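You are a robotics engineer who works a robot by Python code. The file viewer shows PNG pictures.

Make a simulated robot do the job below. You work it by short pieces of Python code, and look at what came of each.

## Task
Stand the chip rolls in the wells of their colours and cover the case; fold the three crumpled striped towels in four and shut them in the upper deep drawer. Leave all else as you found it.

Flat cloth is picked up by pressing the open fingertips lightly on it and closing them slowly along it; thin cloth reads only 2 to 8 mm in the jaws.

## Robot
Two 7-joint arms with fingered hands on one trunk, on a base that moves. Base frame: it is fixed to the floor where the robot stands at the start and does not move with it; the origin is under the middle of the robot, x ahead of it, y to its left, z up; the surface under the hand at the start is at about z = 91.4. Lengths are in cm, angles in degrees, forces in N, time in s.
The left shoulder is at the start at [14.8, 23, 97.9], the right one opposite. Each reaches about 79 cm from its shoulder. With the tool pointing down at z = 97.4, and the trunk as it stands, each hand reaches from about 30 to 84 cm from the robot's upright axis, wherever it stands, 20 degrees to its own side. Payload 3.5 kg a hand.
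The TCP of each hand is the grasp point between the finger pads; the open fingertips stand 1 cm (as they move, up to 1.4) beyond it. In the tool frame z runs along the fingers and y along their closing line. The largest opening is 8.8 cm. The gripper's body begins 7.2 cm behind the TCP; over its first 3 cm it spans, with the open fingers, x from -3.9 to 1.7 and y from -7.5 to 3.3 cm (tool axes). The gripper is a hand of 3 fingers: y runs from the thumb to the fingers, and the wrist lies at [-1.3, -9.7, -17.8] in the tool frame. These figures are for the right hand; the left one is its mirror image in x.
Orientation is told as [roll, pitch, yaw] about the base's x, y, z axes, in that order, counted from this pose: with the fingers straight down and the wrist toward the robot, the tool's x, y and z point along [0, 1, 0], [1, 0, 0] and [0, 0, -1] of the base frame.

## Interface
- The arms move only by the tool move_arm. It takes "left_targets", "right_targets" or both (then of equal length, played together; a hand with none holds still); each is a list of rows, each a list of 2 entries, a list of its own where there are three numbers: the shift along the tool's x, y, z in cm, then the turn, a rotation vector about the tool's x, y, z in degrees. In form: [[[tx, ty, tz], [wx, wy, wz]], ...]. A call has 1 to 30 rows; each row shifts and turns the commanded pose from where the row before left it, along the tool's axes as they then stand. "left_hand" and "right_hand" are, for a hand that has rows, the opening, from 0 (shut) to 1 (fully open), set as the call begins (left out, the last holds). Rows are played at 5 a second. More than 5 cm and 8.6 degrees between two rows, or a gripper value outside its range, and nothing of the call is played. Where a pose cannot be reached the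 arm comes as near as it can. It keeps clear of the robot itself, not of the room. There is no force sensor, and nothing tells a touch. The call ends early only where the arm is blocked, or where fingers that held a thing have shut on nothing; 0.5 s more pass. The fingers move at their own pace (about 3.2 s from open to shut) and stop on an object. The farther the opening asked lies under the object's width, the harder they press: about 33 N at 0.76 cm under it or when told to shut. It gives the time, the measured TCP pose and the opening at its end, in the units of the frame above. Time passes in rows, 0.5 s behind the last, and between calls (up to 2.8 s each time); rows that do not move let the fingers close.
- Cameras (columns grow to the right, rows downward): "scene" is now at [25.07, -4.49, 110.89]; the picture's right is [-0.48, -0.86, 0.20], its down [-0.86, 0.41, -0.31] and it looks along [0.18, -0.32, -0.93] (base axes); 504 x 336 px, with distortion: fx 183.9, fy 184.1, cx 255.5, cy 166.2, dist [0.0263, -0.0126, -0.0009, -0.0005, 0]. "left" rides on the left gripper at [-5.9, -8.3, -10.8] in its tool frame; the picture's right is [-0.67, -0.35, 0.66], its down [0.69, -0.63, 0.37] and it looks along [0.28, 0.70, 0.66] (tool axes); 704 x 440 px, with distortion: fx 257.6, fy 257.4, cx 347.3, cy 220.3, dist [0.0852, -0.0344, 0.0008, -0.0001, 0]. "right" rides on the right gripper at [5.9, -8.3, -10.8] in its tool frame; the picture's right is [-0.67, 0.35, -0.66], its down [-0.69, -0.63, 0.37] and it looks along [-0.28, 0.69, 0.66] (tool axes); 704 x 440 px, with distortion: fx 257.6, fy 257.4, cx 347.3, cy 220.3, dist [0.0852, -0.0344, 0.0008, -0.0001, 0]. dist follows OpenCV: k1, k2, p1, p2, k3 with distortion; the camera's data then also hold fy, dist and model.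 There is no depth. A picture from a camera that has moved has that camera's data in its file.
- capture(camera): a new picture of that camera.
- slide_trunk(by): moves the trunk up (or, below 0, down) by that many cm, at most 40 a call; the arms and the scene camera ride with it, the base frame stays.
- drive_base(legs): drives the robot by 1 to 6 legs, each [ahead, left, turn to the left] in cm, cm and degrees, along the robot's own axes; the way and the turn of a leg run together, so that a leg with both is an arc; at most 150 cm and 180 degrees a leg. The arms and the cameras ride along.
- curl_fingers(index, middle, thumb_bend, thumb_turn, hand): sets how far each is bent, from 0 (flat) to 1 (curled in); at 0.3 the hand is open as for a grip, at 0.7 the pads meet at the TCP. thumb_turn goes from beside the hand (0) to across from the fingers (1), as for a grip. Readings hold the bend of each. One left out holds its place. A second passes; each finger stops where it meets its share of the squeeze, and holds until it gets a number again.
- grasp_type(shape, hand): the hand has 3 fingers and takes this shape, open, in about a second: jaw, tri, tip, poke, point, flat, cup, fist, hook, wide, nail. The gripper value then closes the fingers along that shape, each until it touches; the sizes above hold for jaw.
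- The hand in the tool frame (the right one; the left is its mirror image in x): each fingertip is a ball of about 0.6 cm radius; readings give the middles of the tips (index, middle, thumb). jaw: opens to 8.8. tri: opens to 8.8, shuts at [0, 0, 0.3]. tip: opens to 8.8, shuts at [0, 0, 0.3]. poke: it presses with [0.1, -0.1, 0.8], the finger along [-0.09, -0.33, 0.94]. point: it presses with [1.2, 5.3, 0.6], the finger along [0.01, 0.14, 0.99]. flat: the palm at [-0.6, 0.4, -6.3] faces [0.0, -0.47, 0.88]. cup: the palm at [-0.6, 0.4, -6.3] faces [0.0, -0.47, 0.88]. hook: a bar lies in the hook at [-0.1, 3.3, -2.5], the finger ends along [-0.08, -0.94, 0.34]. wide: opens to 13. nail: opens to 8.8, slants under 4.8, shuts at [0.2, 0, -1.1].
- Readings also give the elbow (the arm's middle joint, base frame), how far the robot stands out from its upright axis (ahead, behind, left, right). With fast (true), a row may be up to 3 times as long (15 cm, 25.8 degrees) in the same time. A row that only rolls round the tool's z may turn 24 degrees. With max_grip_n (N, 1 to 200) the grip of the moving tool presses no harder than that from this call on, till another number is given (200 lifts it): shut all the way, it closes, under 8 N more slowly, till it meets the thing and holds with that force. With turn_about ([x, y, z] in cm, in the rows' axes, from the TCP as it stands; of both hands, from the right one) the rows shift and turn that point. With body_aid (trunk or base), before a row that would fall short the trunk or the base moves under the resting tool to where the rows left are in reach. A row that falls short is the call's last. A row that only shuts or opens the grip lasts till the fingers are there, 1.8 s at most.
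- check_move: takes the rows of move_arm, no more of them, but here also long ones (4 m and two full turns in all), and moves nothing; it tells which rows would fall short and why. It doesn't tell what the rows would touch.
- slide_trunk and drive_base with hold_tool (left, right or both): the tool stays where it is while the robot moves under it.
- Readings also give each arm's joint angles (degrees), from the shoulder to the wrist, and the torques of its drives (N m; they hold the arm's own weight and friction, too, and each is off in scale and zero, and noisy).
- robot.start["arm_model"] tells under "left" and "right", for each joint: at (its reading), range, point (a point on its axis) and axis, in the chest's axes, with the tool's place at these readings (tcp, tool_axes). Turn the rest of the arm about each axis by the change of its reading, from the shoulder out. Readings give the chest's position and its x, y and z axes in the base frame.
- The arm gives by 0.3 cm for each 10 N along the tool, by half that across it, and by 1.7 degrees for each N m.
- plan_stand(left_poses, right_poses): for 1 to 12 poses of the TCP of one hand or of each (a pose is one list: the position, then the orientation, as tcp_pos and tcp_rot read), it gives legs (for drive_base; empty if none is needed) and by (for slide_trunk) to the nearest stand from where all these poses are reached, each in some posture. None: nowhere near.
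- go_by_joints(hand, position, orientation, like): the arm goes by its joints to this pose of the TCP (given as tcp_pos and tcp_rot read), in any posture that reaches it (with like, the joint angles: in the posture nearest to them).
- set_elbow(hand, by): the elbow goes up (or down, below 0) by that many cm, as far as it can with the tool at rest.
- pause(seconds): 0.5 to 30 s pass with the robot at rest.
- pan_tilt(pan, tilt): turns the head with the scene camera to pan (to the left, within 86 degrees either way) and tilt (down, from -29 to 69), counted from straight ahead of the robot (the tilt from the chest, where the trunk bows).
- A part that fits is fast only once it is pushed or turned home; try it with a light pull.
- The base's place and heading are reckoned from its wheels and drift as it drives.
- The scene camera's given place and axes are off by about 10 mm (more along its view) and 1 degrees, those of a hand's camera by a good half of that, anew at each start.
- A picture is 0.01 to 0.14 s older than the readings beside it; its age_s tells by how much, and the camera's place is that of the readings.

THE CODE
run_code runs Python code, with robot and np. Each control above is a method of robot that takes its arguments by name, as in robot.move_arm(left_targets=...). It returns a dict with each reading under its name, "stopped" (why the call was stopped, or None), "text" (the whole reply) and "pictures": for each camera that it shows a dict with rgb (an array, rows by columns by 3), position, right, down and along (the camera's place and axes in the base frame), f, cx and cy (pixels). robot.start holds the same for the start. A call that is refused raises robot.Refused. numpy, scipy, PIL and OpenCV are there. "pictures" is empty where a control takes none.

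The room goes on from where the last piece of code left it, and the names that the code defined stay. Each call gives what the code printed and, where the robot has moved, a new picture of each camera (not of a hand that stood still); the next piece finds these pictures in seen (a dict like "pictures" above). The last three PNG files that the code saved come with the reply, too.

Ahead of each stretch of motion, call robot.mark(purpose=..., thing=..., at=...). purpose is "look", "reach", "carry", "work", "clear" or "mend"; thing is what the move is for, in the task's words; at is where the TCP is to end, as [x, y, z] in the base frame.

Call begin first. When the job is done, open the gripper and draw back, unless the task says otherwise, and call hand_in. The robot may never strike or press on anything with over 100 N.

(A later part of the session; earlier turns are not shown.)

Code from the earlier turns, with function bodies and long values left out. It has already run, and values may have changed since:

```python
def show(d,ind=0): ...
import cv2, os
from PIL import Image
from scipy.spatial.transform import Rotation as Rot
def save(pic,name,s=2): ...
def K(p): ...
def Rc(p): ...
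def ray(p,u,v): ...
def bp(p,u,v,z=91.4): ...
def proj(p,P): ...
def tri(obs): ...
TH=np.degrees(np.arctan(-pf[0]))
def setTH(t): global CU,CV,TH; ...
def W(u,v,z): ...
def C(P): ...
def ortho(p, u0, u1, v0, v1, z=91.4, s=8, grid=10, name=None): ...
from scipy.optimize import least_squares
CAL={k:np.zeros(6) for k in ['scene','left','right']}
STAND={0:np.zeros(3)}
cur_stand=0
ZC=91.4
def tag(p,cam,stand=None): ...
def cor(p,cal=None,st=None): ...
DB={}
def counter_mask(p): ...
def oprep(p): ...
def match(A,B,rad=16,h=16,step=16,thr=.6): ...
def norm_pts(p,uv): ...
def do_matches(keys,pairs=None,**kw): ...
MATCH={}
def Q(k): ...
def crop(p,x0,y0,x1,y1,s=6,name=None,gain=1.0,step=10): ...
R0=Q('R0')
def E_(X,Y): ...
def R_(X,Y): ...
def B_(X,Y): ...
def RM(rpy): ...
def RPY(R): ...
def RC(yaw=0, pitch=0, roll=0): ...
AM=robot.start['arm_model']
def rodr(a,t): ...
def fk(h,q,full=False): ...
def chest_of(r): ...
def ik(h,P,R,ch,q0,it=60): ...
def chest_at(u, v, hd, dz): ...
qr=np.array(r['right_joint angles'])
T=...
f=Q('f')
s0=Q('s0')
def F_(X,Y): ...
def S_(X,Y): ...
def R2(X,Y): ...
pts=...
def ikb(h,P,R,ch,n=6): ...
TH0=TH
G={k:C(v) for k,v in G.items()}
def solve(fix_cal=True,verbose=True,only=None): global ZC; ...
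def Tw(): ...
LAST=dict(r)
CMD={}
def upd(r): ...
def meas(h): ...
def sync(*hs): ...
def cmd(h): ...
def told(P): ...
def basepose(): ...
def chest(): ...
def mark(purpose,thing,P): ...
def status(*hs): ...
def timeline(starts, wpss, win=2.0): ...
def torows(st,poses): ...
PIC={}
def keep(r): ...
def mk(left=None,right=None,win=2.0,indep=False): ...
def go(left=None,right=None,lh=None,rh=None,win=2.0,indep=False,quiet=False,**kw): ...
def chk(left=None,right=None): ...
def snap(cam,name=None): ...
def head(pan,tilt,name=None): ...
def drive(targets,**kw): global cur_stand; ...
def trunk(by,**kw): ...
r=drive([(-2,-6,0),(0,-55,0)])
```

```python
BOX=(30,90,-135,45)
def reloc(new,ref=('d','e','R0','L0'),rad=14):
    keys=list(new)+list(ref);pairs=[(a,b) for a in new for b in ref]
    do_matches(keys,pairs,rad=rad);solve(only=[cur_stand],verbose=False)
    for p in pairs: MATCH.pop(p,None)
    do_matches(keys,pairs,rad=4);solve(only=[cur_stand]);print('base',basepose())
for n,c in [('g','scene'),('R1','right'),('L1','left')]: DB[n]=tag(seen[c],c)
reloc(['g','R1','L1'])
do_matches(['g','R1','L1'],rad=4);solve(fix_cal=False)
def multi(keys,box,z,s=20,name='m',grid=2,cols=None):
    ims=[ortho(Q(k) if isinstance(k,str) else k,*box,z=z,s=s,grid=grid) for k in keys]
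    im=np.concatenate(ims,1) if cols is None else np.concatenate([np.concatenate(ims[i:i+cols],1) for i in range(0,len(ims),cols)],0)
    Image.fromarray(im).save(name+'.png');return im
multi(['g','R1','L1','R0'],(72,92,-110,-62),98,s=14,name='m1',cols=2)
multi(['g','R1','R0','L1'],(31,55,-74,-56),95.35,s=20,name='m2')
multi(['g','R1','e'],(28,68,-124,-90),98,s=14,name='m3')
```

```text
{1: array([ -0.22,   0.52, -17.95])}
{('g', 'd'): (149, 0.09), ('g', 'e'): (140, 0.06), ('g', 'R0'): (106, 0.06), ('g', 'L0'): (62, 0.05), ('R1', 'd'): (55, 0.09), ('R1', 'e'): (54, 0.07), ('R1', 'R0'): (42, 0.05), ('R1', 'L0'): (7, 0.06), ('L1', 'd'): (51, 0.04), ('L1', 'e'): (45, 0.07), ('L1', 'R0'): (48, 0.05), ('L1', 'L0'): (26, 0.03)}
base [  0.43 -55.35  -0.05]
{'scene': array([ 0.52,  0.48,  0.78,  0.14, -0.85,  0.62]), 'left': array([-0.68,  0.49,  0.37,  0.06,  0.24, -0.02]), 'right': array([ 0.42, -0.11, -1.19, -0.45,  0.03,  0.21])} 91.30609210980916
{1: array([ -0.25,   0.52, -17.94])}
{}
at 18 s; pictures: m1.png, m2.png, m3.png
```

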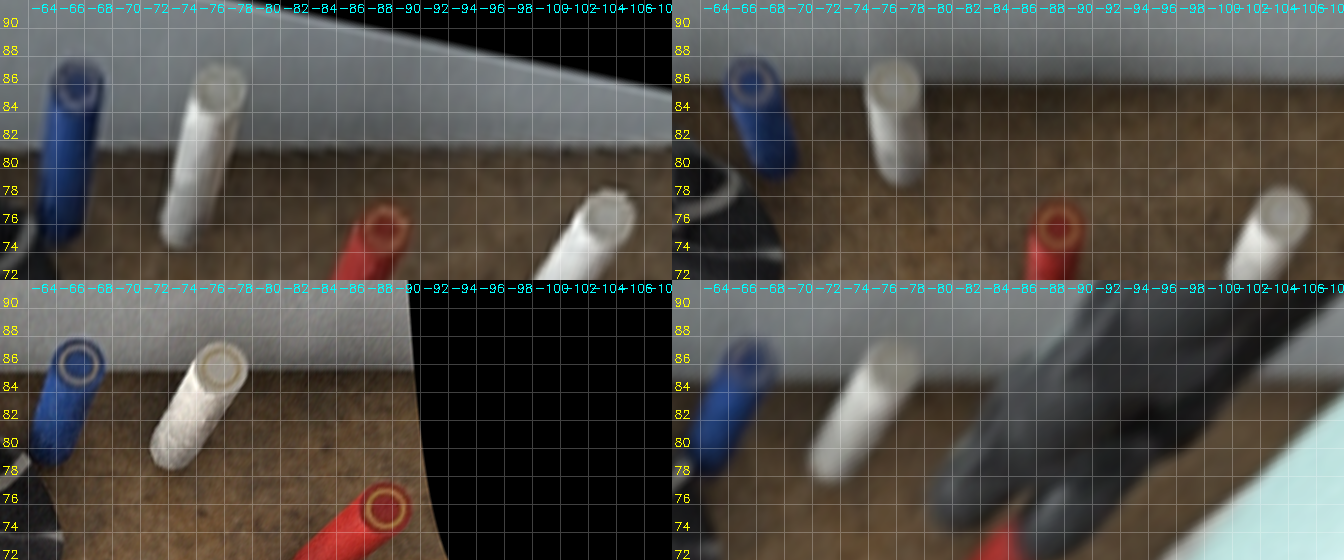

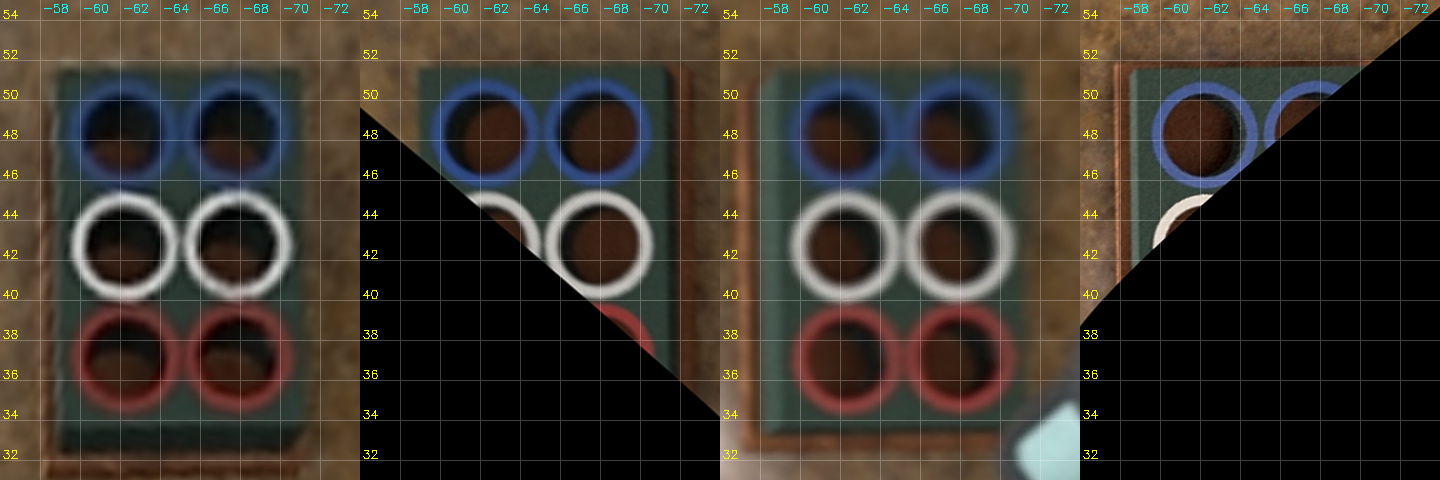

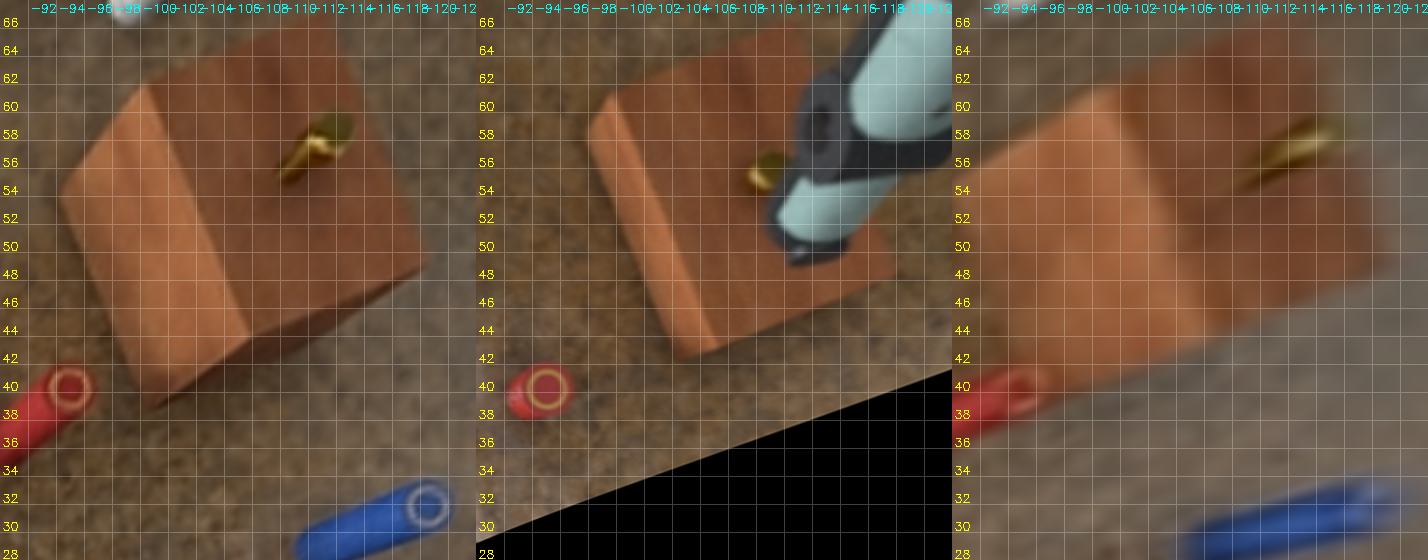

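```python
from scipy.optimize import minimize
from scipy.ndimage import map_coordinates
ANG=np.linspace(0,2*np.pi,72,endpoint=False)
def circ(c,r,n=None):
    if n is None: e1,e2=np.array([1.,0,0]),np.array([0,1.,0])
    else:
        n=np.array(n,float)/np.linalg.norm(n);e1=np.cross([0,1.,0],n);e1/=np.linalg.norm(e1);e2=np.cross(n,e1)
    return np.array(c)+r*(np.cos(ANG)[:,None]*e1+np.sin(ANG)[:,None]*e2)
def samp(p,im,P):
    uv=proj(p,P);ok=(uv[:,0]>0)&(uv[:,1]>0)&(uv[:,0]<im.shape[1]-1)&(uv[:,1]<im.shape[0]-1)
    return map_coordinates(im,[uv[:,1],uv[:,0]],order=1,mode='nearest'),ok
def feat(p,col):
    x=p['rgb'].astype(float);R_,G_,B_=x[...,0],x[...,1],x[...,2]
    return {'tanblue':R_,'tanred':G_,'tanwhite':-B_,'blue':B_,'white':(R_+G_+B_)/3,'red':R_}[col]
def ringfit(ps,c,col,r,dr,freez=False,n=None):
    ims=[feat(p,col) for p in ps]
    def f(x):
        cc=[x[0],x[1],x[2] if freez else c[2]];s=0
        for p,im in zip(ps,ims):
            a,ok=samp(p,im,circ(cc,r,n));b,_=samp(p,im,circ(cc,r-dr,n));d_,_=samp(p,im,circ(cc,r+dr,n));s+=np.sum((a-(b+d_)/2)*ok)/72
        return -s
    x0=np.array(c[:3] if freez else c[:2],float);s=minimize(f,x0,method='Nelder-Mead',options=dict(initial_simplex=np.r_[[x0],x0+.15*np.eye(len(x0))],xatol=.005))
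    return (np.r_[s.x,c[2]] if not freez else s.x),round(-s.fun,1)
ROLL={'blue1':[85.93,-67.7,98],'white1':[85.7,-77.86,98],'red1':[75.7,-89.5,98],'white2':[76.65,-105.7,98],'red2':[40.3,-95,98],'blue2':[31.9,-120.5,98]}
V={'blue1':['L1','R1','g'],'white1':['L1','R1'],'red1':['L1','R1','g'],'white2':['R1','g'],'red2':['R1','g'],'blue2':['g','R0']}
for k,c in ROLL.items():
    print(k,[ringfit([Q(v)],c,'tan'+k[:-1],1.35,.38) for v in V[k]],ringfit([Q(v) for v in V[k]],c,'tan'+k[:-1],1.35,.38,True))
WELL={'blue1':[48.3,-62.2,95.35],'blue2':[48.4,-67.85,95.35],'white1':[42.7,-62.25,95.35],'white2':[42.75,-67.9,95.35],'red1':[37.1,-62.3,95.35],'red2':[37.15,-67.95,95.35]}
for k,c in WELL.items():
    print(k,[ringfit([Q(v)],c,k[:-1],2.4,.5) for v in ['g','R1','R0','L1']],ringfit([Q(v) for v in ['g','R1','R0','L1','e','b']],c,k[:-1],2.4,.5,True))
def tp(P,R): Rz,t=Tw();return [float(x) for x in np.r_[told(P),RPY(Rz.T@R)]]
def ps(right=None,left=None):
    kw={}
    if right:kw['right_poses']=[tp(*x) for x in right]
    if left:kw['left_poses']=[tp(*x) for x in left]
    r=robot.plan_stand(**kw);return r['legs'],r['by']
for pit in[0,-10,-15,-20]:
    print('blue1',pit,ps([([85.9,-67.7,97],RC(0,pit))]),'white1',ps([([85.7,-77.9,97],RC(0,pit))]),'white2',ps([([76.65,-105.7,97],RC(-15,pit))]))
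for yaw in[-45,0,45,90,135]:
    print(yaw,[(k,ps([(WELL[k][:2]+[98],RC(yaw))])) for k in ['blue1','white2','red2']])
```

```text
blue1 [(array([ 85.9 , -67.62,  98.  ]), np.float64(34.9)), (array([ 85.93, -67.7 ,  98.  ]), np.float64(9.1)), (array([ 85.78, -67.5 ,  98.  ]), np.float64(6.4))] (array([ 86.13, -67.69,  97.77]), np.float64(51.0))
white1 [(array([ 85.62, -77.71,  98.  ]), np.float64(24.1)), (array([ 85.74, -77.82,  98.  ]), np.float64(4.2))] (array([ 85.82, -77.82,  97.8 ]), np.float64(28.5))
red1 [(array([ 75.67, -89.54,  98.  ]), np.float64(45.9)), (array([ 75.73, -89.64,  98.  ]), np.float64(8.8)), (array([ 75.63, -89.54,  98.  ]), np.float64(10.4))] (array([ 75.78, -89.66,  97.86]), np.float64(65.9))
white2 [(array([  76.46, -105.52,   98.  ]), np.float64(2.6)), (array([  76.38, -105.34,   98.  ]), np.float64(4.6))] (array([  76.74, -105.63,   97.72]), np.float64(7.6))
red2 [(array([ 40.19, -95.1 ,  98.  ]), np.float64(39.5)), (array([ 40.2, -95. ,  98. ]), np.float64(25.0))] (array([ 40.23, -95.1 ,  97.89]), np.float64(64.0))
blue2 [(array([  31.85, -120.58,   98.  ]), np.float64(25.5)), (array([  31.83, -120.58,   98.  ]), np.float64(8.8))] (array([  31.91, -120.75,   97.87]), np.float64(34.4))
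blue1 [(array([ 48.33, -62.17,  95.35]), np.float64(29.1)), (array([ 48.32, -62.26,  95.35]), np.float64(70.1)), (array([ 48.31, -62.22,  95.35]), np.float64(30.8)), (array([ 48.25, -62.2 ,  95.35]), np.float64(100.3))] (array([ 48.31, -62.23,  95.33]), np.float64(262.9))
blue2 [(array([ 48.37, -67.81,  95.35]), np.float64(28.7)), (array([ 48.38, -67.88,  95.35]), np.float64(67.6)), (array([ 48.38, -67.86,  95.35]), np.float64(27.4)), (array([ 48.36, -67.84,  95.35]), np.float64(38.2))] (array([ 48.38, -67.86,  95.33]), np.float64(185.9))
white1 [(array([ 42.7 , -62.24,  95.35]), np.float64(112.0)), (array([ 42.68, -62.28,  95.35]), np.float64(42.3)), (array([ 42.65, -62.31,  95.35]), np.float64(81.8)), (array([ 42.68, -62.17,  95.35]), np.float64(39.2))] (array([ 42.67, -62.27,  95.36]), np.float64(396.2))
white2 [(array([ 42.76, -67.87,  95.35]), np.float64(103.7)), (array([ 42.76, -67.96,  95.35]), np.float64(124.4)), (array([ 42.71, -67.92,  95.35]), np.float64(74.2)), (array([ 42.75, -67.9 ,  95.35]), np.float64(0.0))] (array([ 42.75, -67.92,  95.33]), np.float64(412.7))
red1 [(array([ 37.03, -62.29,  95.35]), np.float64(37.6)), (array([ 37.1 , -62.3 ,  95.35]), np.float64(0.0)), (array([ 36.99, -62.36,  95.35]), np.float64(47.2)), (array([ 37.1 , -62.3 ,  95.35]), np.float64(0.0))] (array([ 37.02, -62.33,  95.35]), np.float64(130.6))
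red2 [(array([ 37.1 , -67.91,  95.35]), np.float64(36.5)), (array([ 37.06, -68.06,  95.35]), np.float64(17.5)), (array([ 37.06, -67.99,  95.35]), np.float64(42.3)), (array([ 37.15, -67.95,  95.35]), np.float64(0.0))] (array([ 37.12, -67.98,  95.3 ]), np.float64(128.8))
blue1 0 ([[7.5, -7.5, 0.0], [0.0, 0.0, 90.0]], -10.0) white1 ([[7.5, -15.0, 0.0], [0.0, 0.0, 90.0]], -10.0) white2 ([[0.0, -15.0, 0.0], [0.0, 0.0, 15.0]], -30.0)
blue1 -10 ([[7.5, -7.5, 0.0], [0.0, 0.0, 90.0]], 0.0) white1 ([[7.5, -15.0, 0.0], [0.0, 0.0, 90.0]], 0.0) white2 ([[0.0, -15.0, 0.0], [0.0, 0.0, 15.0]], -30.0)
blue1 -15 ([[7.5, -7.5, 0.0], [0.0, 0.0, 90.0]], 0.0) white1 ([[7.5, -7.5, 0.0], [0.0, 0.0, 90.0]], -10.0) white2 ([[0.0, -15.0, 0.0], [0.0, 0.0, 15.0]], -30.0)
blue1 -20 ([[0.0, 0.0, 15.0]], -30.0) white1 ([[0.0, 0.0, 15.0]], -30.0) white2 ([[0.0, -15.0, 0.0], [0.0, 0.0, 15.0]], -20.0)
-45 [('blue1', ([], 0.0)), ('white2', ([], 0.0)), ('red2', ([], 0.0))]
0 [('blue1', ([], 0.0)), ('white2', ([], 0.0)), ('red2', ([], 0.0))]
45 [('blue1', ([], 0.0)), ('white2', ([], 0.0)), ('red2', ([], 0.0))]
90 [('blue1', ([], -10.0)), ('white2', ([], 0.0)), ('red2', ([], 0.0))]
135 [('blue1', ([], -20.0)), ('white2', ([], -10.0)), ('red2', ([], 0.0))]
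at 18 s; pictures: scene
```

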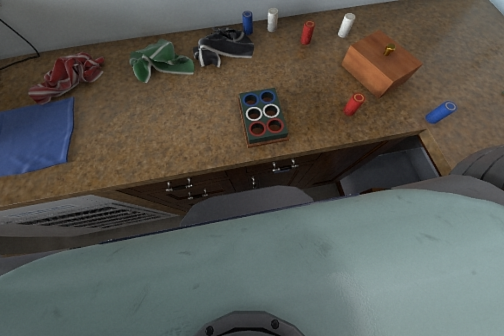

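```python
import warnings;warnings.filterwarnings('ignore')
ROLL={'blue1':[86.05,-67.67,97.85],'white1':[85.76,-77.79,97.85],'red1':[75.76,-89.65,97.85],'white2':[76.62,-105.57,97.85],'red2':[40.22,-95.1,97.85],'blue2':[31.9,-120.7,97.85]}
WELL={'blue1':[48.31,-62.22,95.33],'blue2':[48.38,-67.86,95.33],'white1':[42.67,-62.27,95.33],'white2':[42.74,-67.92,95.33],'red1':[37.03,-62.33,95.33],'red2':[37.10,-67.98,95.33]}
for h in ['left','right']:
    T_,RT,Ps,As=fk(h,AM[h]['at'],True);print(h,np.linalg.norm(np.diff(np.r_[Ps,[T_]],axis=0),axis=1))
def G_(yaw,lean): return RC(yaw,0,lean)   # lean about the closing line
print(G_(-90,-30)[:,2],G_(-90,30)[:,2],G_(90,30)[:,2])
def seeds(h,n,rng):
    for i in range(n): yield np.array([AM['left']['at'],qr,[90,30,-60,60,90,-70,90]][i%3])+(rng.normal(0,30,7) if i>2 else 0)
def ikall(h,P,R,ch,n=6):
    rng=np.random.default_rng(0);out=[]
    for q0 in seeds(h,n,rng):
        q,er=ik(h,np.array(P,float),R,ch,q0)
        if er<.1: out.append(q)
    return out
for st in [(.4,-55.4,15,3),(.4,-58,18,3),(.4,-58,18,8)]:
    ch=chest_at(*st);print(st,'shoulder',ch[0]+ch[1]@np.array([4.5,-23,3.5]))
    for k in ['blue1','white1','white2','red1']:
        o=[]
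        for lean in [0,15,30,-15,-30]:
            best=(0,None)
            for yaw in range(-90,91,30):
                s=ikall('right',ROLL[k][:2]+[96.5],G_(yaw,lean),ch,2)
                if s and s[0][3]>best[0]: best=(int(s[0][3]),yaw)
            o.append((lean,best))
        print('  ',k,o)
```

```text
left [ 6.74  9.04 21.27  9.59 19.45  5.51 14.88]
right [ 6.74  9.03 21.28  9.6  19.44  5.5  14.89]
[-0.5  -0.   -0.87] [ 0.5   0.   -0.87] [-0.5   0.   -0.87]
(0.4, -55.4, 15, 3) shoulder [ 19.15 -74.19 101.64]
   blue1 [(0, (25, 0)), (15, (41, -30)), (30, (58, -30)), (-15, (31, 30)), (-30, (47, 30))]
   white1 [(0, (29, 0)), (15, (45, -30)), (30, (60, -60)), (-15, (33, 30)), (-30, (52, 30))]
   white2 [(0, (41, -30)), (15, (52, -60)), (30, (64, -60)), (-15, (44, 0)), (-30, (57, 0))]
   red1 [(0, (73, -30)), (15, (79, -60)), (30, (90, -60)), (-15, (76, 0)), (-30, (84, 30))]
(0.4, -58, 18, 3) shoulder [ 20.1  -75.78 101.64]
   blue1 [(0, (34, 0)), (15, (46, -30)), (30, (61, -30)), (-15, (38, 30)), (-30, (51, 60))]
   white1 [(0, (39, 0)), (15, (51, -30)), (30, (64, -60)), (-15, (42, 30)), (-30, (57, 30))]
   white2 [(0, (51, -30)), (15, (60, -60)), (30, (70, -60)), (-15, (53, 0)), (-30, (64, 0))]
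   red1 [(0, (78, -30)), (15, (83, -30)), (30, (94, -60)), (-15, (80, 0)), (-30, (88, 30))]
(0.4, -58, 18, 8) shoulder [ 18.24 -76.39 107.39]
   blue1 [(0, (25, 0)), (15, (41, -30)), (30, (57, -30)), (-15, (31, 30)), (-30, (46, 60))]
   white1 [(0, (33, 0)), (15, (47, -30)), (30, (60, -60)), (-15, (37, 30)), (-30, (53, 30))]
   white2 [(0, (50, -30)), (15, (59, -60)), (30, (69, -60)), (-15, (53, 0)), (-30, (63, 0))]
   red1 [(0, (77, -30)), (15, (82, -30)), (30, (92, -60)), (-15, (79, 0)), (-30, (87, 30))]
at 18 s; pictures: none, as the robot has not moved
```

```python
for st in [(.3,-58,18,4),(.3,-58,18,8)]:
    ch=chest_at(*st);hc=ch[0]+ch[1]@np.array([4,0,21]);print(st,'head',hc)
    for k in ['blue1','blue2','white1','white2','red1','red2']:
        for yaw in [-45,45,90,135]:
            s=ikall('right',WELL[k][:2]+[98],RC(yaw),ch,5)
            if s:
                ds=[]
                for q in s:
                    T_,RT,Ps,As=fk('right',q,True);Pw=ch[0]+Ps@ch[1].T;ds.append(np.linalg.norm(Pw[4:]-hc,axis=1).min())
                i=int(np.argmax(ds));print('  ',k,yaw,s[i].round(),round(ds[i],1),len(s))
```

```text
(0.3, -58, 18, 4) head [ 17.78 -52.32 119.4 ]
   blue1 45 [123.  98. -73. 137. 118. -78.  67.] 30.5 5
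   blue1 90 [ 81.  88. -29. 122. 144. -87.  13.] 36.6 5
   blue2 45 [ 95. 112. -47. 138. 126. -74.  52.] 34.1 5
   blue2 90 [ 68. 104. -23. 122. 155. -81.  -5.] 39.5 5
   white1 90 [ 79.  94. -25. 133. 145. -81.  18.] 31.9 5
   white2 45 [-22. 106.  78. 141. 128. -82.  63.] 30.3 2
   white2 90 [102. 115. -56. 135. 157. -73.  -7.] 35.1 5
   red2 90 [ 36.  90.  29. 141. 156. -95.  27.] 31.2 1
(0.3, -58, 18, 8) head [ 15.49 -53.06 124.26]
   blue1 -45 [ 165.   54. -133.  127.  134.  -94.  169.] 26.7 5
   blue1 45 [110.  96. -73. 138. 107. -72.  67.] 32.8 5
   blue1 90 [ 74.  87. -34. 123. 137. -80.   7.] 39.6 5
   blue2 -45 [ 167.   67. -137.  134.  129.  -99.  169.] 28.0 5
   blue2 45 [ 87. 109. -51. 139. 113. -66.  52.] 36.1 5
   blue2 90 [ 89. 105. -58. 124. 148. -69. -15.] 42.2 5
   white1 90 [ 73.  92. -31. 135. 136. -74.  13.] 34.9 5
   white2 90 [ 93. 112. -61. 136. 148. -64. -12.] 37.8 5
   red1 135 [  71.   73.  -24.  131.  161. -102.   -7.] 32.5 5
   red2 90 [-21. 103.  62. 141. 146. -69.   1.] 33.8 1
at 18 s; pictures: none, as the robot has not moved
```

```python
import time
# elbow bend as a function of shoulder-wrist distance
rng=np.random.default_rng(1);D_=[]
SH=np.array([4.5,-23,3.5])
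for i in range(1500):
    q=np.array([90,70,-70,80,120,-85,50.])+rng.uniform(-1,1,7)*[40,35,40,62,30,25,60]
    T_,RT,Ps,As=fk('right',q,True);D_.append((q[3],np.linalg.norm(T_+RT@[-1.3,-9.7,-17.8]-SH)))
D_=np.array(D_)
for e_ in [20,30,40,50,90,120,130,136,141]:
    m=abs(D_[:,0]-e_)<2;print(e_,D_[m,1].mean().round(1),D_[m,1].std().round(1))
def wd(ch,P,R,h='right'):
    s=1 if h=='right' else -1
    return np.linalg.norm(np.array(P)+R@[-1.3*s,-9.7,-17.8]-ch[0]-ch[1]@(SH*[1,s,1]))
for st in [(2.5,-56,0,4),(1.5,-58,8,4),(1.5,-58,8,10),(2.5,-58,0,10)]:
    ch=chest_at(*st);print(st)
    for lean in [0,30,-30]:
        print('  lean',lean,{k:min((round(wd(ch,ROLL[k][:2]+[96.5],G_(y,lean)),1),y) for y in range(-90,91,15)) for k in ['blue1','white1','white2','red1']})
        for k in ['blue1','white1','white2','red1']: print('      ',k,{y:round(wd(ch,WELL[k][:2]+[97.5],G_(y,lean))) for y in [-135,-90,-45,0,45,90,135]})
```

```text
20 59.4 0.5
30 59.0 0.7
40 57.7 0.6
50 56.4 0.7
90 46.2 0.8
120 35.0 0.8
130 30.7 0.8
136 28.0 1.0
141 25.9 0.6
(2.5, -56, 0, 4)
  lean 0 {'blue1': (np.float64(62.9), 0), 'white1': (np.float64(61.8), -15), 'white2': (np.float64(58.1), -30), 'red1': (np.float64(52.8), -15)}
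       blue1 {-135: 48, -90: 43, -45: 36, 0: 31, 45: 31, 90: 37, 135: 44}
       white1 {-135: 43, -90: 39, -45: 32, 0: 27, 45: 26, 90: 32, 135: 39}
       white2 {-135: 40, -90: 36, -45: 29, 0: 24, 45: 25, 90: 31, 135: 38}
       red1 {-135: 39, -90: 36, -45: 29, 0: 23, 45: 22, 90: 27, 135: 34}
  lean 30 {'blue1': (np.float64(58.4), -45), 'white1': (np.float64(57.1), -45), 'white2': (np.float64(53.6), -75), 'red1': (np.float64(48.2), -60)}
       blue1 {-135: 46, -90: 36, -45: 27, 0: 26, 45: 35, 90: 45, 135: 51}
       white1 {-135: 42, -90: 33, -45: 23, 0: 21, 45: 29, 90: 39, 135: 46}
       white2 {-135: 38, -90: 29, -45: 20, 0: 20, 45: 29, 90: 39, 135: 44}
       red1 {-135: 39, -90: 30, -45: 20, 0: 17, 45: 24, 90: 34, 135: 41}
  lean -30 {'blue1': (np.float64(60.0), 45), 'white1': (np.float64(58.9), 45), 'white2': (np.float64(55.2), 15), 'red1': (np.float64(49.9), 30)}
       blue1 {-135: 50, -90: 50, -45: 44, 0: 35, 45: 28, 90: 28, 135: 36}
       white1 {-135: 45, -90: 45, -45: 40, 0: 32, 45: 24, 90: 23, 135: 31}
       white2 {-135: 43, -90: 42, -45: 37, 0: 28, 45: 21, 90: 22, 135: 31}
       red1 {-135: 40, -90: 41, -45: 37, 0: 29, 45: 21, 90: 19, 135: 26}
(1.5, -58, 8, 4)
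  lean 0 {'blue1': (np.float64(60.9), 0), 'white1': (np.float64(59.7), 0), 'white2': (np.float64(56.3), -30), 'red1': (np.float64(50.8), -15)}
       blue1 {-135: 46, -90: 42, -45: 35, 0: 29, 45: 29, 90: 35, 135: 42}
       white1 {-135: 42, -90: 38, -45: 31, 0: 25, 45: 25, 90: 30, 135: 37}
       white2 {-135: 39, -90: 34, -45: 27, 0: 22, 45: 23, 90: 29, 135: 36}
       red1 {-135: 37, -90: 34, -45: 28, 0: 22, 45: 21, 90: 25, 135: 32}
  lean 30 {'blue1': (np.float64(56.4), -45), 'white1': (np.float64(55.0), -45), 'white2': (np.float64(51.7), -75), 'red1': (np.float64(46.2), -60)}
       blue1 {-135: 44, -90: 35, -45: 25, 0: 24, 45: 33, 90: 43, 135: 49}
       white1 {-135: 41, -90: 32, -45: 22, 0: 19, 45: 27, 90: 37, 135: 44}
       white2 {-135: 37, -90: 27, -45: 18, 0: 18, 45: 27, 90: 37, 135: 42}
       red1 {-135: 37, -90: 30, -45: 20, 0: 15, 45: 22, 90: 32, 135: 39}
  lean -30 {'blue1': (np.float64(58.0), 45), 'white1': (np.float64(56.8), 45), 'white2': (np.float64(53.4), 15), 'red1': (np.float64(47.9), 30)}
       blue1 {-135: 48, -90: 48, -45: 43, 0: 34, 45: 26, 90: 26, 135: 34}
       white1 {-135: 43, -90: 44, -45: 39, 0: 31, 45: 23, 90: 22, 135: 29}
       white2 {-135: 41, -90: 41, -45: 35, 0: 27, 45: 19, 90: 21, 135: 29}
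       red1 {-135: 38, -90: 39, -45: 36, 0: 28, 45: 20, 90: 17, 135: 24}
(1.5, -58, 8, 10)
  lean 0 {'blue1': (np.float64(62.3), 0), 'white1': (np.float64(61.1), 0), 'white2': (np.float64(57.3), -30), 'red1': (np.float64(52.0), -15)}
       blue1 {-135: 47, -90: 42, -45: 35, 0: 29, 45: 29, 90: 36, 135: 43}
       white1 {-135: 42, -90: 38, -45: 31, 0: 24, 45: 24, 90: 30, 135: 37}
       white2 {-135: 39, -90: 34, -45: 27, 0: 21, 45: 23, 90: 30, 135: 36}
       red1 {-135: 38, -90: 34, -45: 28, 0: 21, 45: 19, 90: 25, 135: 32}
  lean 30 {'blue1': (np.float64(58.1), -30), 'white1': (np.float64(56.7), -45), 'white2': (np.float64(53.1), -75), 'red1': (np.float64(47.7), -60)}
       blue1 {-135: 45, -90: 36, -45: 26, 0: 25, 45: 34, 90: 44, 135: 50}
       white1 {-135: 41, -90: 32, -45: 22, 0: 19, 45: 28, 90: 38, 135: 45}
       white2 {-135: 37, -90: 28, -45: 18, 0: 18, 45: 28, 90: 38, 135: 43}
       red1 {-135: 38, -90: 29, -45: 19, 0: 14, 45: 23, 90: 33, 135: 40}
  lean -30 {'blue1': (np.float64(59.6), 45), 'white1': (np.float64(58.4), 45), 'white2': (np.float64(54.5), 15), 'red1': (np.float64(49.2), 30)}
       blue1 {-135: 49, -90: 49, -45: 44, 0: 34, 45: 26, 90: 27, 135: 35}
       white1 {-135: 44, -90: 44, -45: 40, 0: 31, 45: 22, 90: 21, 135: 30}
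       white2 {-135: 42, -90: 41, -45: 36, 0: 27, 45: 19, 90: 20, 135: 29}
       red1 {-135: 39, -90: 40, -45: 36, 0: 28, 45: 19, 90: 16, 135: 24}
(2.5, -58, 0, 10)
  lean 0 {'blue1': (np.float64(64.6), 0), 'white1': (np.float64(63.3), 0), 'white2': (np.float64(58.6), -30), 'red1': (np.float64(53.8), -15)}
       blue1 {-135: 49, -90: 45, -45: 37, 0: 32, 45: 32, 90: 38, 135: 45}
       white1 {-135: 45, -90: 41, -45: 33, 0: 27, 45: 27, 90: 33, 135: 40}
       white2 {-135: 42, -90: 37, -45: 30, 0: 24, 45: 25, 90: 32, 135: 39}
       red1 {-135: 40, -90: 37, -45: 30, 0: 23, 45: 22, 90: 27, 135: 35}
  lean 30 {'blue1': (np.float64(60.4), -30), 'white1': (np.float64(58.9), -45), 'white2': (np.float64(54.4), -75), 'red1': (np.float64(49.5), -60)}
       blue1 {-135: 48, -90: 38, -45: 28, 0: 27, 45: 36, 90: 46, 135: 53}
       white1 {-135: 44, -90: 35, -45: 24, 0: 22, 45: 30, 90: 41, 135: 48}
       white2 {-135: 40, -90: 30, -45: 21, 0: 20, 45: 30, 90: 40, 135: 46}
       red1 {-135: 40, -90: 32, -45: 21, 0: 17, 45: 25, 90: 35, 135: 42}
  lean -30 {'blue1': (np.float64(61.9), 45), 'white1': (np.float64(60.5), 45), 'white2': (np.float64(55.9), 15), 'red1': (np.float64(51.0), 30)}
       blue1 {-135: 52, -90: 52, -45: 46, 0: 37, 45: 29, 90: 29, 135: 37}
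       white1 {-135: 47, -90: 47, -45: 42, 0: 33, 45: 25, 90: 24, 135: 32}
       white2 {-135: 45, -90: 44, -45: 38, 0: 29, 45: 21, 90: 23, 135: 31}
       red1 {-135: 42, -90: 43, -45: 39, 0: 30, 45: 21, 90: 19, 135: 26}
at 18 s; pictures: none, as the robot has not moved
```

```python
mark('reach','blue chip roll at the wall',[50,-88,117])
r=trunk(-26)
r=drive([(1.3,-59.5,9)])
status();print(LAST['stands out'],LAST['right_elbow'],LAST['left_elbow'])
DB['h']=head(-15,20,'h') and DB['h'];snap('right','R2');snap('left','L2')
reloc(['h','R2','L2'],ref=('d','g','R1','L1','R0'))
```

```text
trunk [-10.6, 34.8] [  7.37 -55.46 101.59]
[[0.8898669608090435, -4.185175723385999, 9.043255363784287]] -> [  1.62 -59.64   9.16]
left P [ 53.34 -44.53 102.19] rpy [ 0.   -0.1   8.96] w 8.77 cmd-meas [0. 0. 0.] q [ 134   61  -82  112  117 -101  113]
right P [ 50.57 -87.41 117.14] rpy [0.1  0.   8.96] w 8.77 cmd-meas [0. 0. 0.] q [ 124  101  -48  104  152 -135   87]
[60.0, 25.0, 42.0, 57.0] [60.9, -92.3, 114.2] [35.7, -8.5, 118.4]
{2: array([ -0.21,   0.55, -18.  ])}
{('h', 'd'): (96, 0.08), ('h', 'g'): (104, 0.04), ('h', 'R1'): (60, 0.07), ('h', 'L1'): (41, 0.05), ('h', 'R0'): (70, 0.04), ('R2', 'd'): (50, 0.06), ('R2', 'g'): (57, 0.11), ('R2', 'R1'): (58, 0.02), ('R2', 'L1'): (30, 0.06), ('R2', 'R0'): (42, 0.05), ('L2', 'd'): (23, 0.06), ('L2', 'g'): (23, 0.06), ('L2', 'R1'): (8, 0.11), ('L2', 'L1'): (20, 0.03), ('L2', 'R0'): (20, 0.03)}
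base [  1.59 -59.6    9.1 ]
at 25 s; pictures: scene, right, left
```

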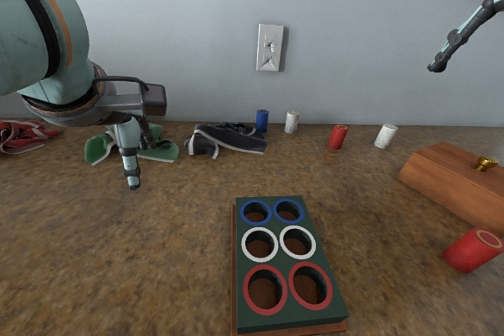

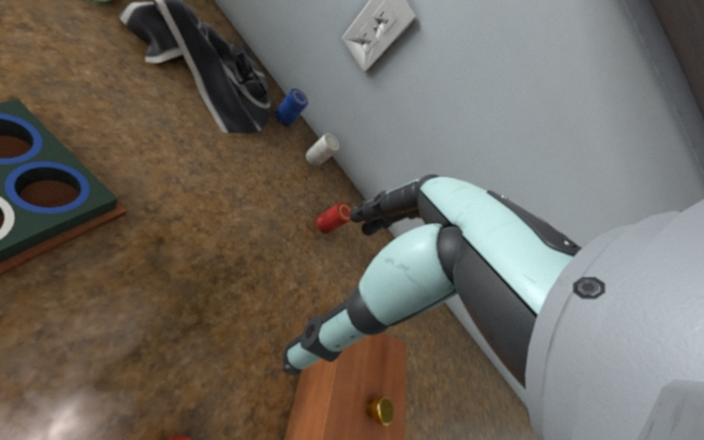

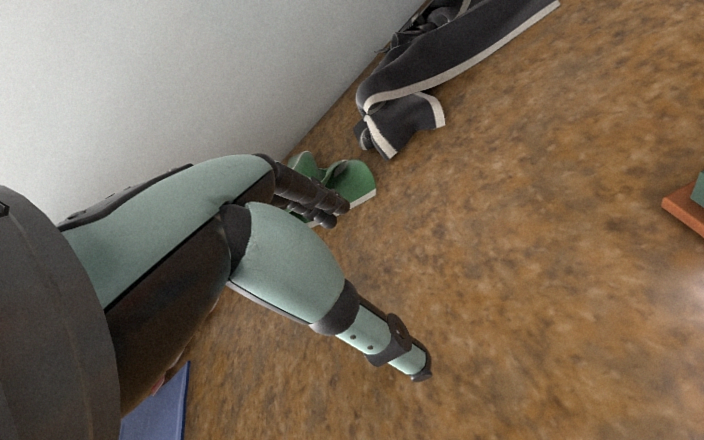

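```python
print('wall',[bp(Q('h'),x,y,ZC) for x,y in [(320,124),(220,122)]],bp(Q('R2'),350,185,ZC),bp(Q('R2'),245,50,ZC))
for k,c in WELL.items(): print(k,ringfit([Q('h')],c,k[:-1],2.4,.5))
GP=np.array([-0.1,0,0.75])
def tcp_for(P,R,gp=GP): return np.array(P,float)-R@gp
up=lambda z:np.array([0,0,float(z)])
for k,yaw,wk,wy in [('blue1',-55,'blue1',45),('white2',-70,'white2',80),('white1',-55,'white1',58)]:
    R=G_(yaw,30);P=tcp_for(ROLL[k][:2]+[96.2],R);R2_=G_(wy,30);P2=tcp_for(WELL[wk][:2]+[97.2],R2_)
    print(k);chk(right=[(P+up(6),R),(P,R),(P+up(6),R),(P2+up(6)+[12,0,0],G_(20,30)),(P2+up(5),R2_),(P2,R2_)])
```

```text
wall [array([ 91.62, -91.05,  91.31]), array([ 91.56, -53.42,  91.31])] [ 90.67 -87.67  91.31] [ 90.01 -52.37  91.31]
blue1 (array([ 48.29, -62.19,  95.33]), np.float64(64.4))
blue2 (array([ 48.35, -67.82,  95.33]), np.float64(59.3))
white1 (array([ 42.64, -62.24,  95.33]), np.float64(146.2))
white2 (array([ 42.7 , -67.88,  95.33]), np.float64(146.9))
red1 (array([ 37.01, -62.31,  95.33]), np.float64(89.7))
red2 (array([ 37.08, -67.94,  95.33]), np.float64(89.2))
blue1
every row is in reach
right fingertips at the last pose, as now bent (base frame): [[67.3, -40.2, 98.2], [68.4, -40.6, 97.4], [63.3, -49.2, 98.0]]
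white2
every row is in reach
right fingertips at the last pose, as now bent (base frame): [[60.9, -47.0, 98.2], [62.0, -46.7, 97.4], [62.7, -56.7, 98.0]]
white1
every row is in reach
right fingertips at the last pose, as now bent (base frame): [[60.9, -41.6, 98.2], [62.1, -41.8, 97.4], [59.0, -51.3, 98.0]]
at 25 s; pictures: scene
```

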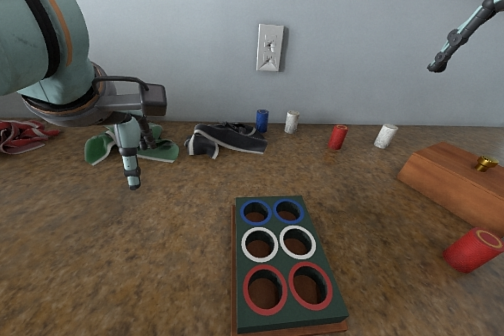

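```python
k='blue1';Rg=G_(-55,30);Pg=tcp_for(ROLL[k][:2]+[96.2],Rg)
mark('reach','blue chip roll',Pg)
r=go(right=[(Pg+up(9)+[-6,-1,0],Rg),(Pg+up(4.5),Rg,3)],rh=0.72)
print(LAST['right_fingertips'])
def drawc(p,cs,name,box=None,s=3,gain=1.2):
    x0,y0,x1,y1=box or (0,0,p['rgb'].shape[1],p['rgb'].shape[0])
    im=crop(p,x0,y0,x1,y1,s=s,gain=gain,step=20)
    for P in cs:
        for x,y in proj(p,P):
            cv2.circle(im,(int((x-x0+.5)*s),int((y-y0+.5)*s)),1,(0,255,0),-1)
    Image.fromarray(im).save(name+'.png')
p=snap('right');c=ROLL[k]
print(ringfit([p],c,'tanblue',1.35,.38),ringfit([p,Q('L1'),Q('R2')],c,'tanblue',1.35,.38,True))
drawc(p,[circ(c,1.92),circ(c[:2]+[ZC],1.92)],'c1',(180,120,480,400))
```

```text
right P [ 85.63 -67.68 101.76] rpy [ 29.8  -0.2 -54.9] w 6.33 cmd-meas [ 0.18 -0.15 -0.36] q [116  38 -66  40  80 -95 129]
[[0.49, 3.76, 0.37], [-0.87, 3.71, 0.39], [-0.03, -3.8, 0.13]]
(array([ 85.84, -67.44,  97.85]), np.float64(61.8)) (array([ 85.92, -67.52,  97.82]), np.float64(75.4))
at 29 s; pictures: scene, right, c1.png
```

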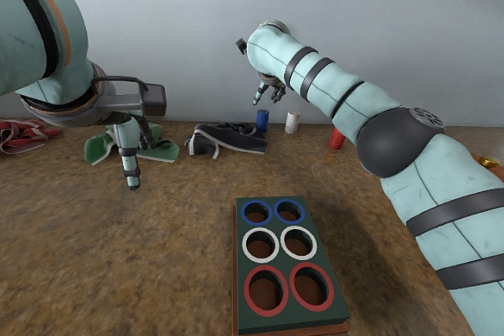

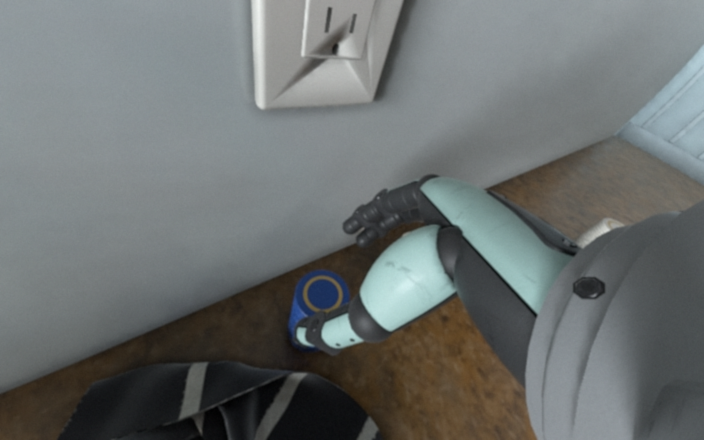

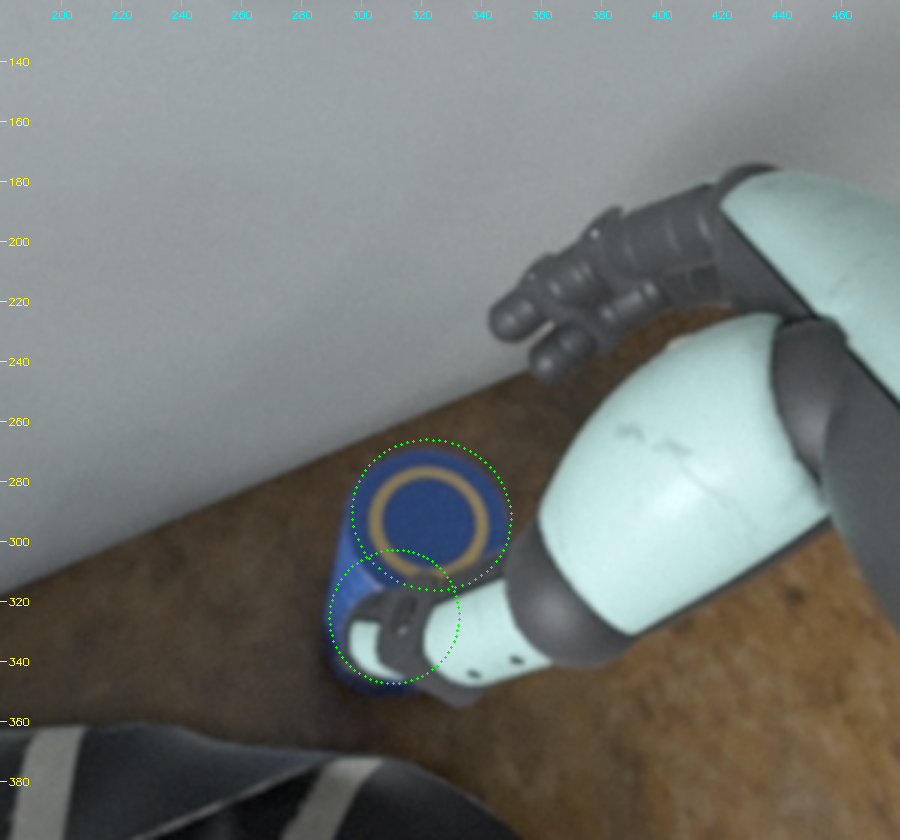

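```python
def snap(cam,name=None):
    r=robot.capture(camera=cam);p=tag(r['pictures'][cam],cam)
    if 'right_tcp_pos' in r: upd(r)
    if name: DB[name]=p
    return cor(p,st=STAND[p['stand']])
rr=robot.capture(camera='right');print(rr.keys())
p=snap('right');status('right')
def tipcircs(p,h='right',r=.6):
    P,R=meas(h);out=[]
    for t in LAST[h+'_fingertips']:
        c=P+R@np.array(t);out.append(circ(c,r,c-p['position'])[::3])
    return out
print(p['position'],meas('right')[1].T@(p['position']-meas('right')[0]))
c=ringfit([p],ROLL[k],'tanblue',1.35,.38)[0];print(c)
drawc(p,tipcircs(p)+[circ(c,1.95),circ([c[0],c[1],ZC],1.95)],'c1',(270,200,420,370),s=6)
```

```text
dict_keys(['stopped', 'text', 'taken', 'pictures'])
right P [ 85.63 -67.68 101.76] rpy [ 29.8  -0.2 -54.9] w 6.33 cmd-meas [ 0.18 -0.15 -0.36] q [116  38 -66  40  80 -95 129]
[ 80.   -60.7  114.94] [  6.05  -8.9  -11.76]
[ 85.84 -67.44  97.85]
at 29 s; pictures: c1.png
```

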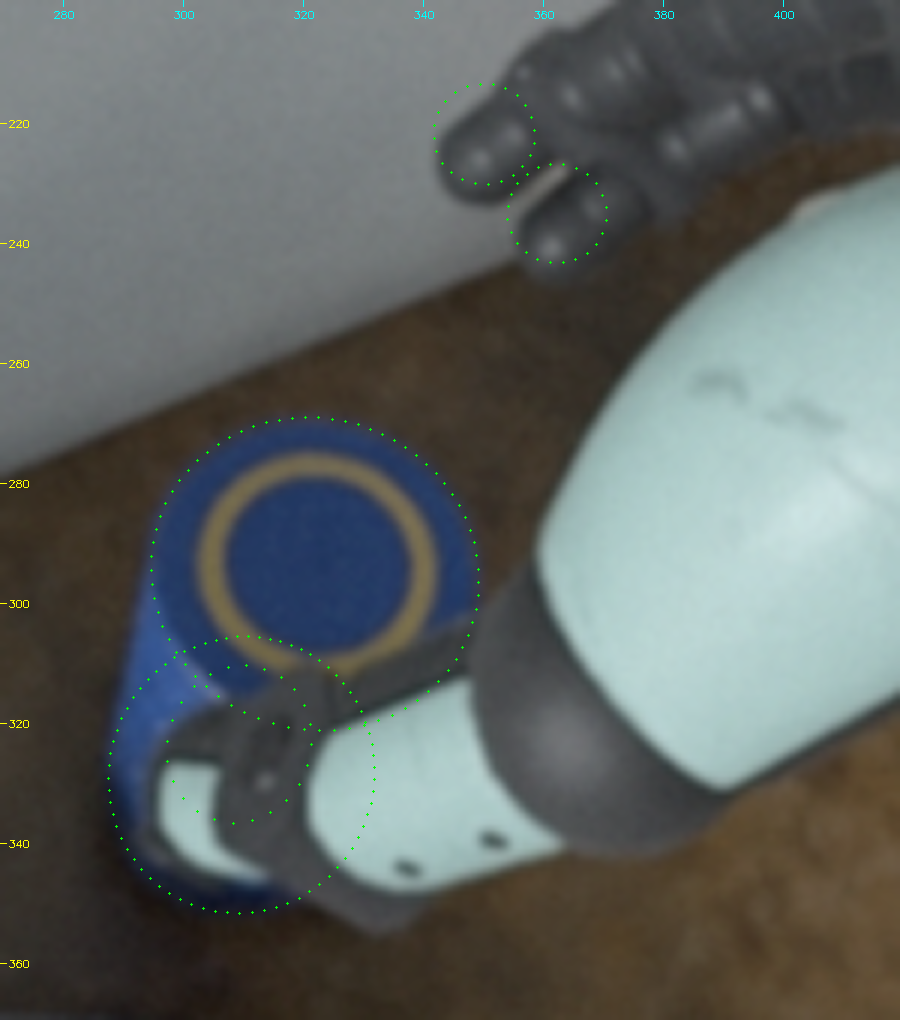

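```python
TC={}
for h in['left','right']:
    p0=robot.start['pictures'][h];P=np.array(robot.start[h+'_tcp_pos']);R=RM(robot.start[h+'_tcp_rot'])
    U,_,Vt=np.linalg.svd(Rc(p0).T);TC[h]=[R.T@(np.array(p0['position'])-P),R.T@U@Vt];print(TC[h][0])
Mx=np.diag([-1.,1,1]);TC['right'][0]=(TC['right'][0]+Mx@TC['left'][0])/2;TC['left'][0]=Mx@TC['right'][0]
def tool_from(p,h):
    U,_,Vt=np.linalg.svd(Rc(p).T);R=U@Vt@TC[h][1].T;return np.array(p['position'])-R@TC[h][0],R
def snap(cam,name=None):
    p=tag(robot.capture(camera=cam)['pictures'][cam],cam)
    if cam!='scene':
        P,R=tool_from(p,cam);LAST[cam+'_tcp_pos']=list(P);LAST[cam+'_tcp_rot']=list(RPY(R))
    if name: DB[name]=p
    return cor(p,st=STAND[p['stand']])
p=snap('right');status('right')
drawc(p,tipcircs(p)+[circ(c,1.95),circ([c[0],c[1],ZC],1.95)],'c1',(270,200,420,370),s=6)
```

```text
[ -6.03  -8.25 -10.68]
[  5.94  -8.22 -10.7 ]
right P [ 85.55 -67.66 101.69] rpy [ 29.73  -0.16 -54.93] w 6.33 cmd-meas [ 0.27 -0.17 -0.29] q [116  38 -66  40  80 -95 129]
at 29 s; pictures: c1.png
```

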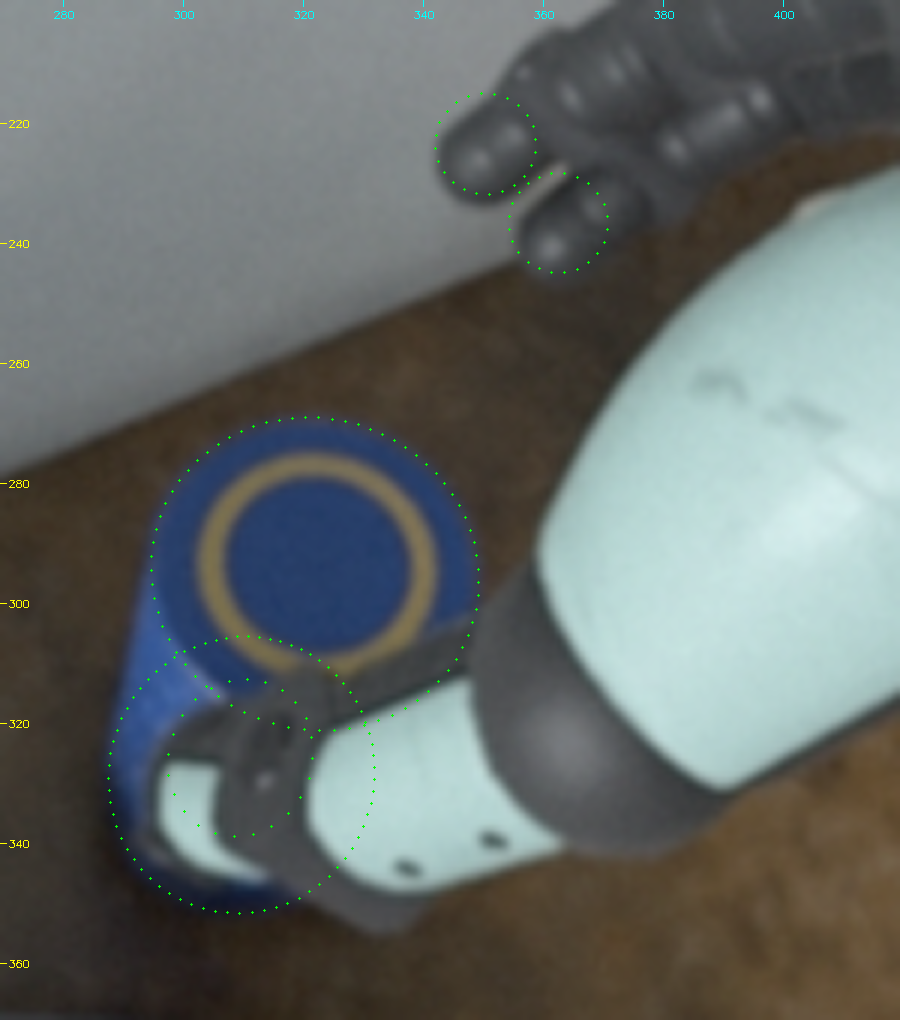

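```python
GP=np.array([-0.1,0,0.3]);sync('right')
Pg=tcp_for([85.9,-67.5,96.2],Rg)
r=go(right=[(Pg,Rg,2)])
def grip(h,val,n=1,**kw):
    r=upd(robot.move_arm(**{h+'_targets':[[[0,0,0],[0,0,0]]]*n,h+'_hand':float(val)},**kw));keep(r)
    print(h,'w',LAST[h+'_grip_width'],LAST[h+'_fingertips'],'t',LAST['time']);return r
r=grip('right',0,max_grip_n=16)
p=snap('right');drawc(p,[circ([85.9,-67.5,97.85],1.95)],'c1',(250,170,450,370),s=5)
```

```text
right P [ 85.74 -67.64  96.91] rpy [ 30.2   0.2 -54.9] w 6.33 cmd-meas [-0.08 -0.03 -0.01] q [110  40 -67  46  77 -93 133]
right w 3.19 [[0.49, 2.24, 0.28], [-0.88, 2.09, 0.25], [-0.01, -2.43, 0.3]] t 32.5
at 33 s; pictures: scene, right, c1.png
```

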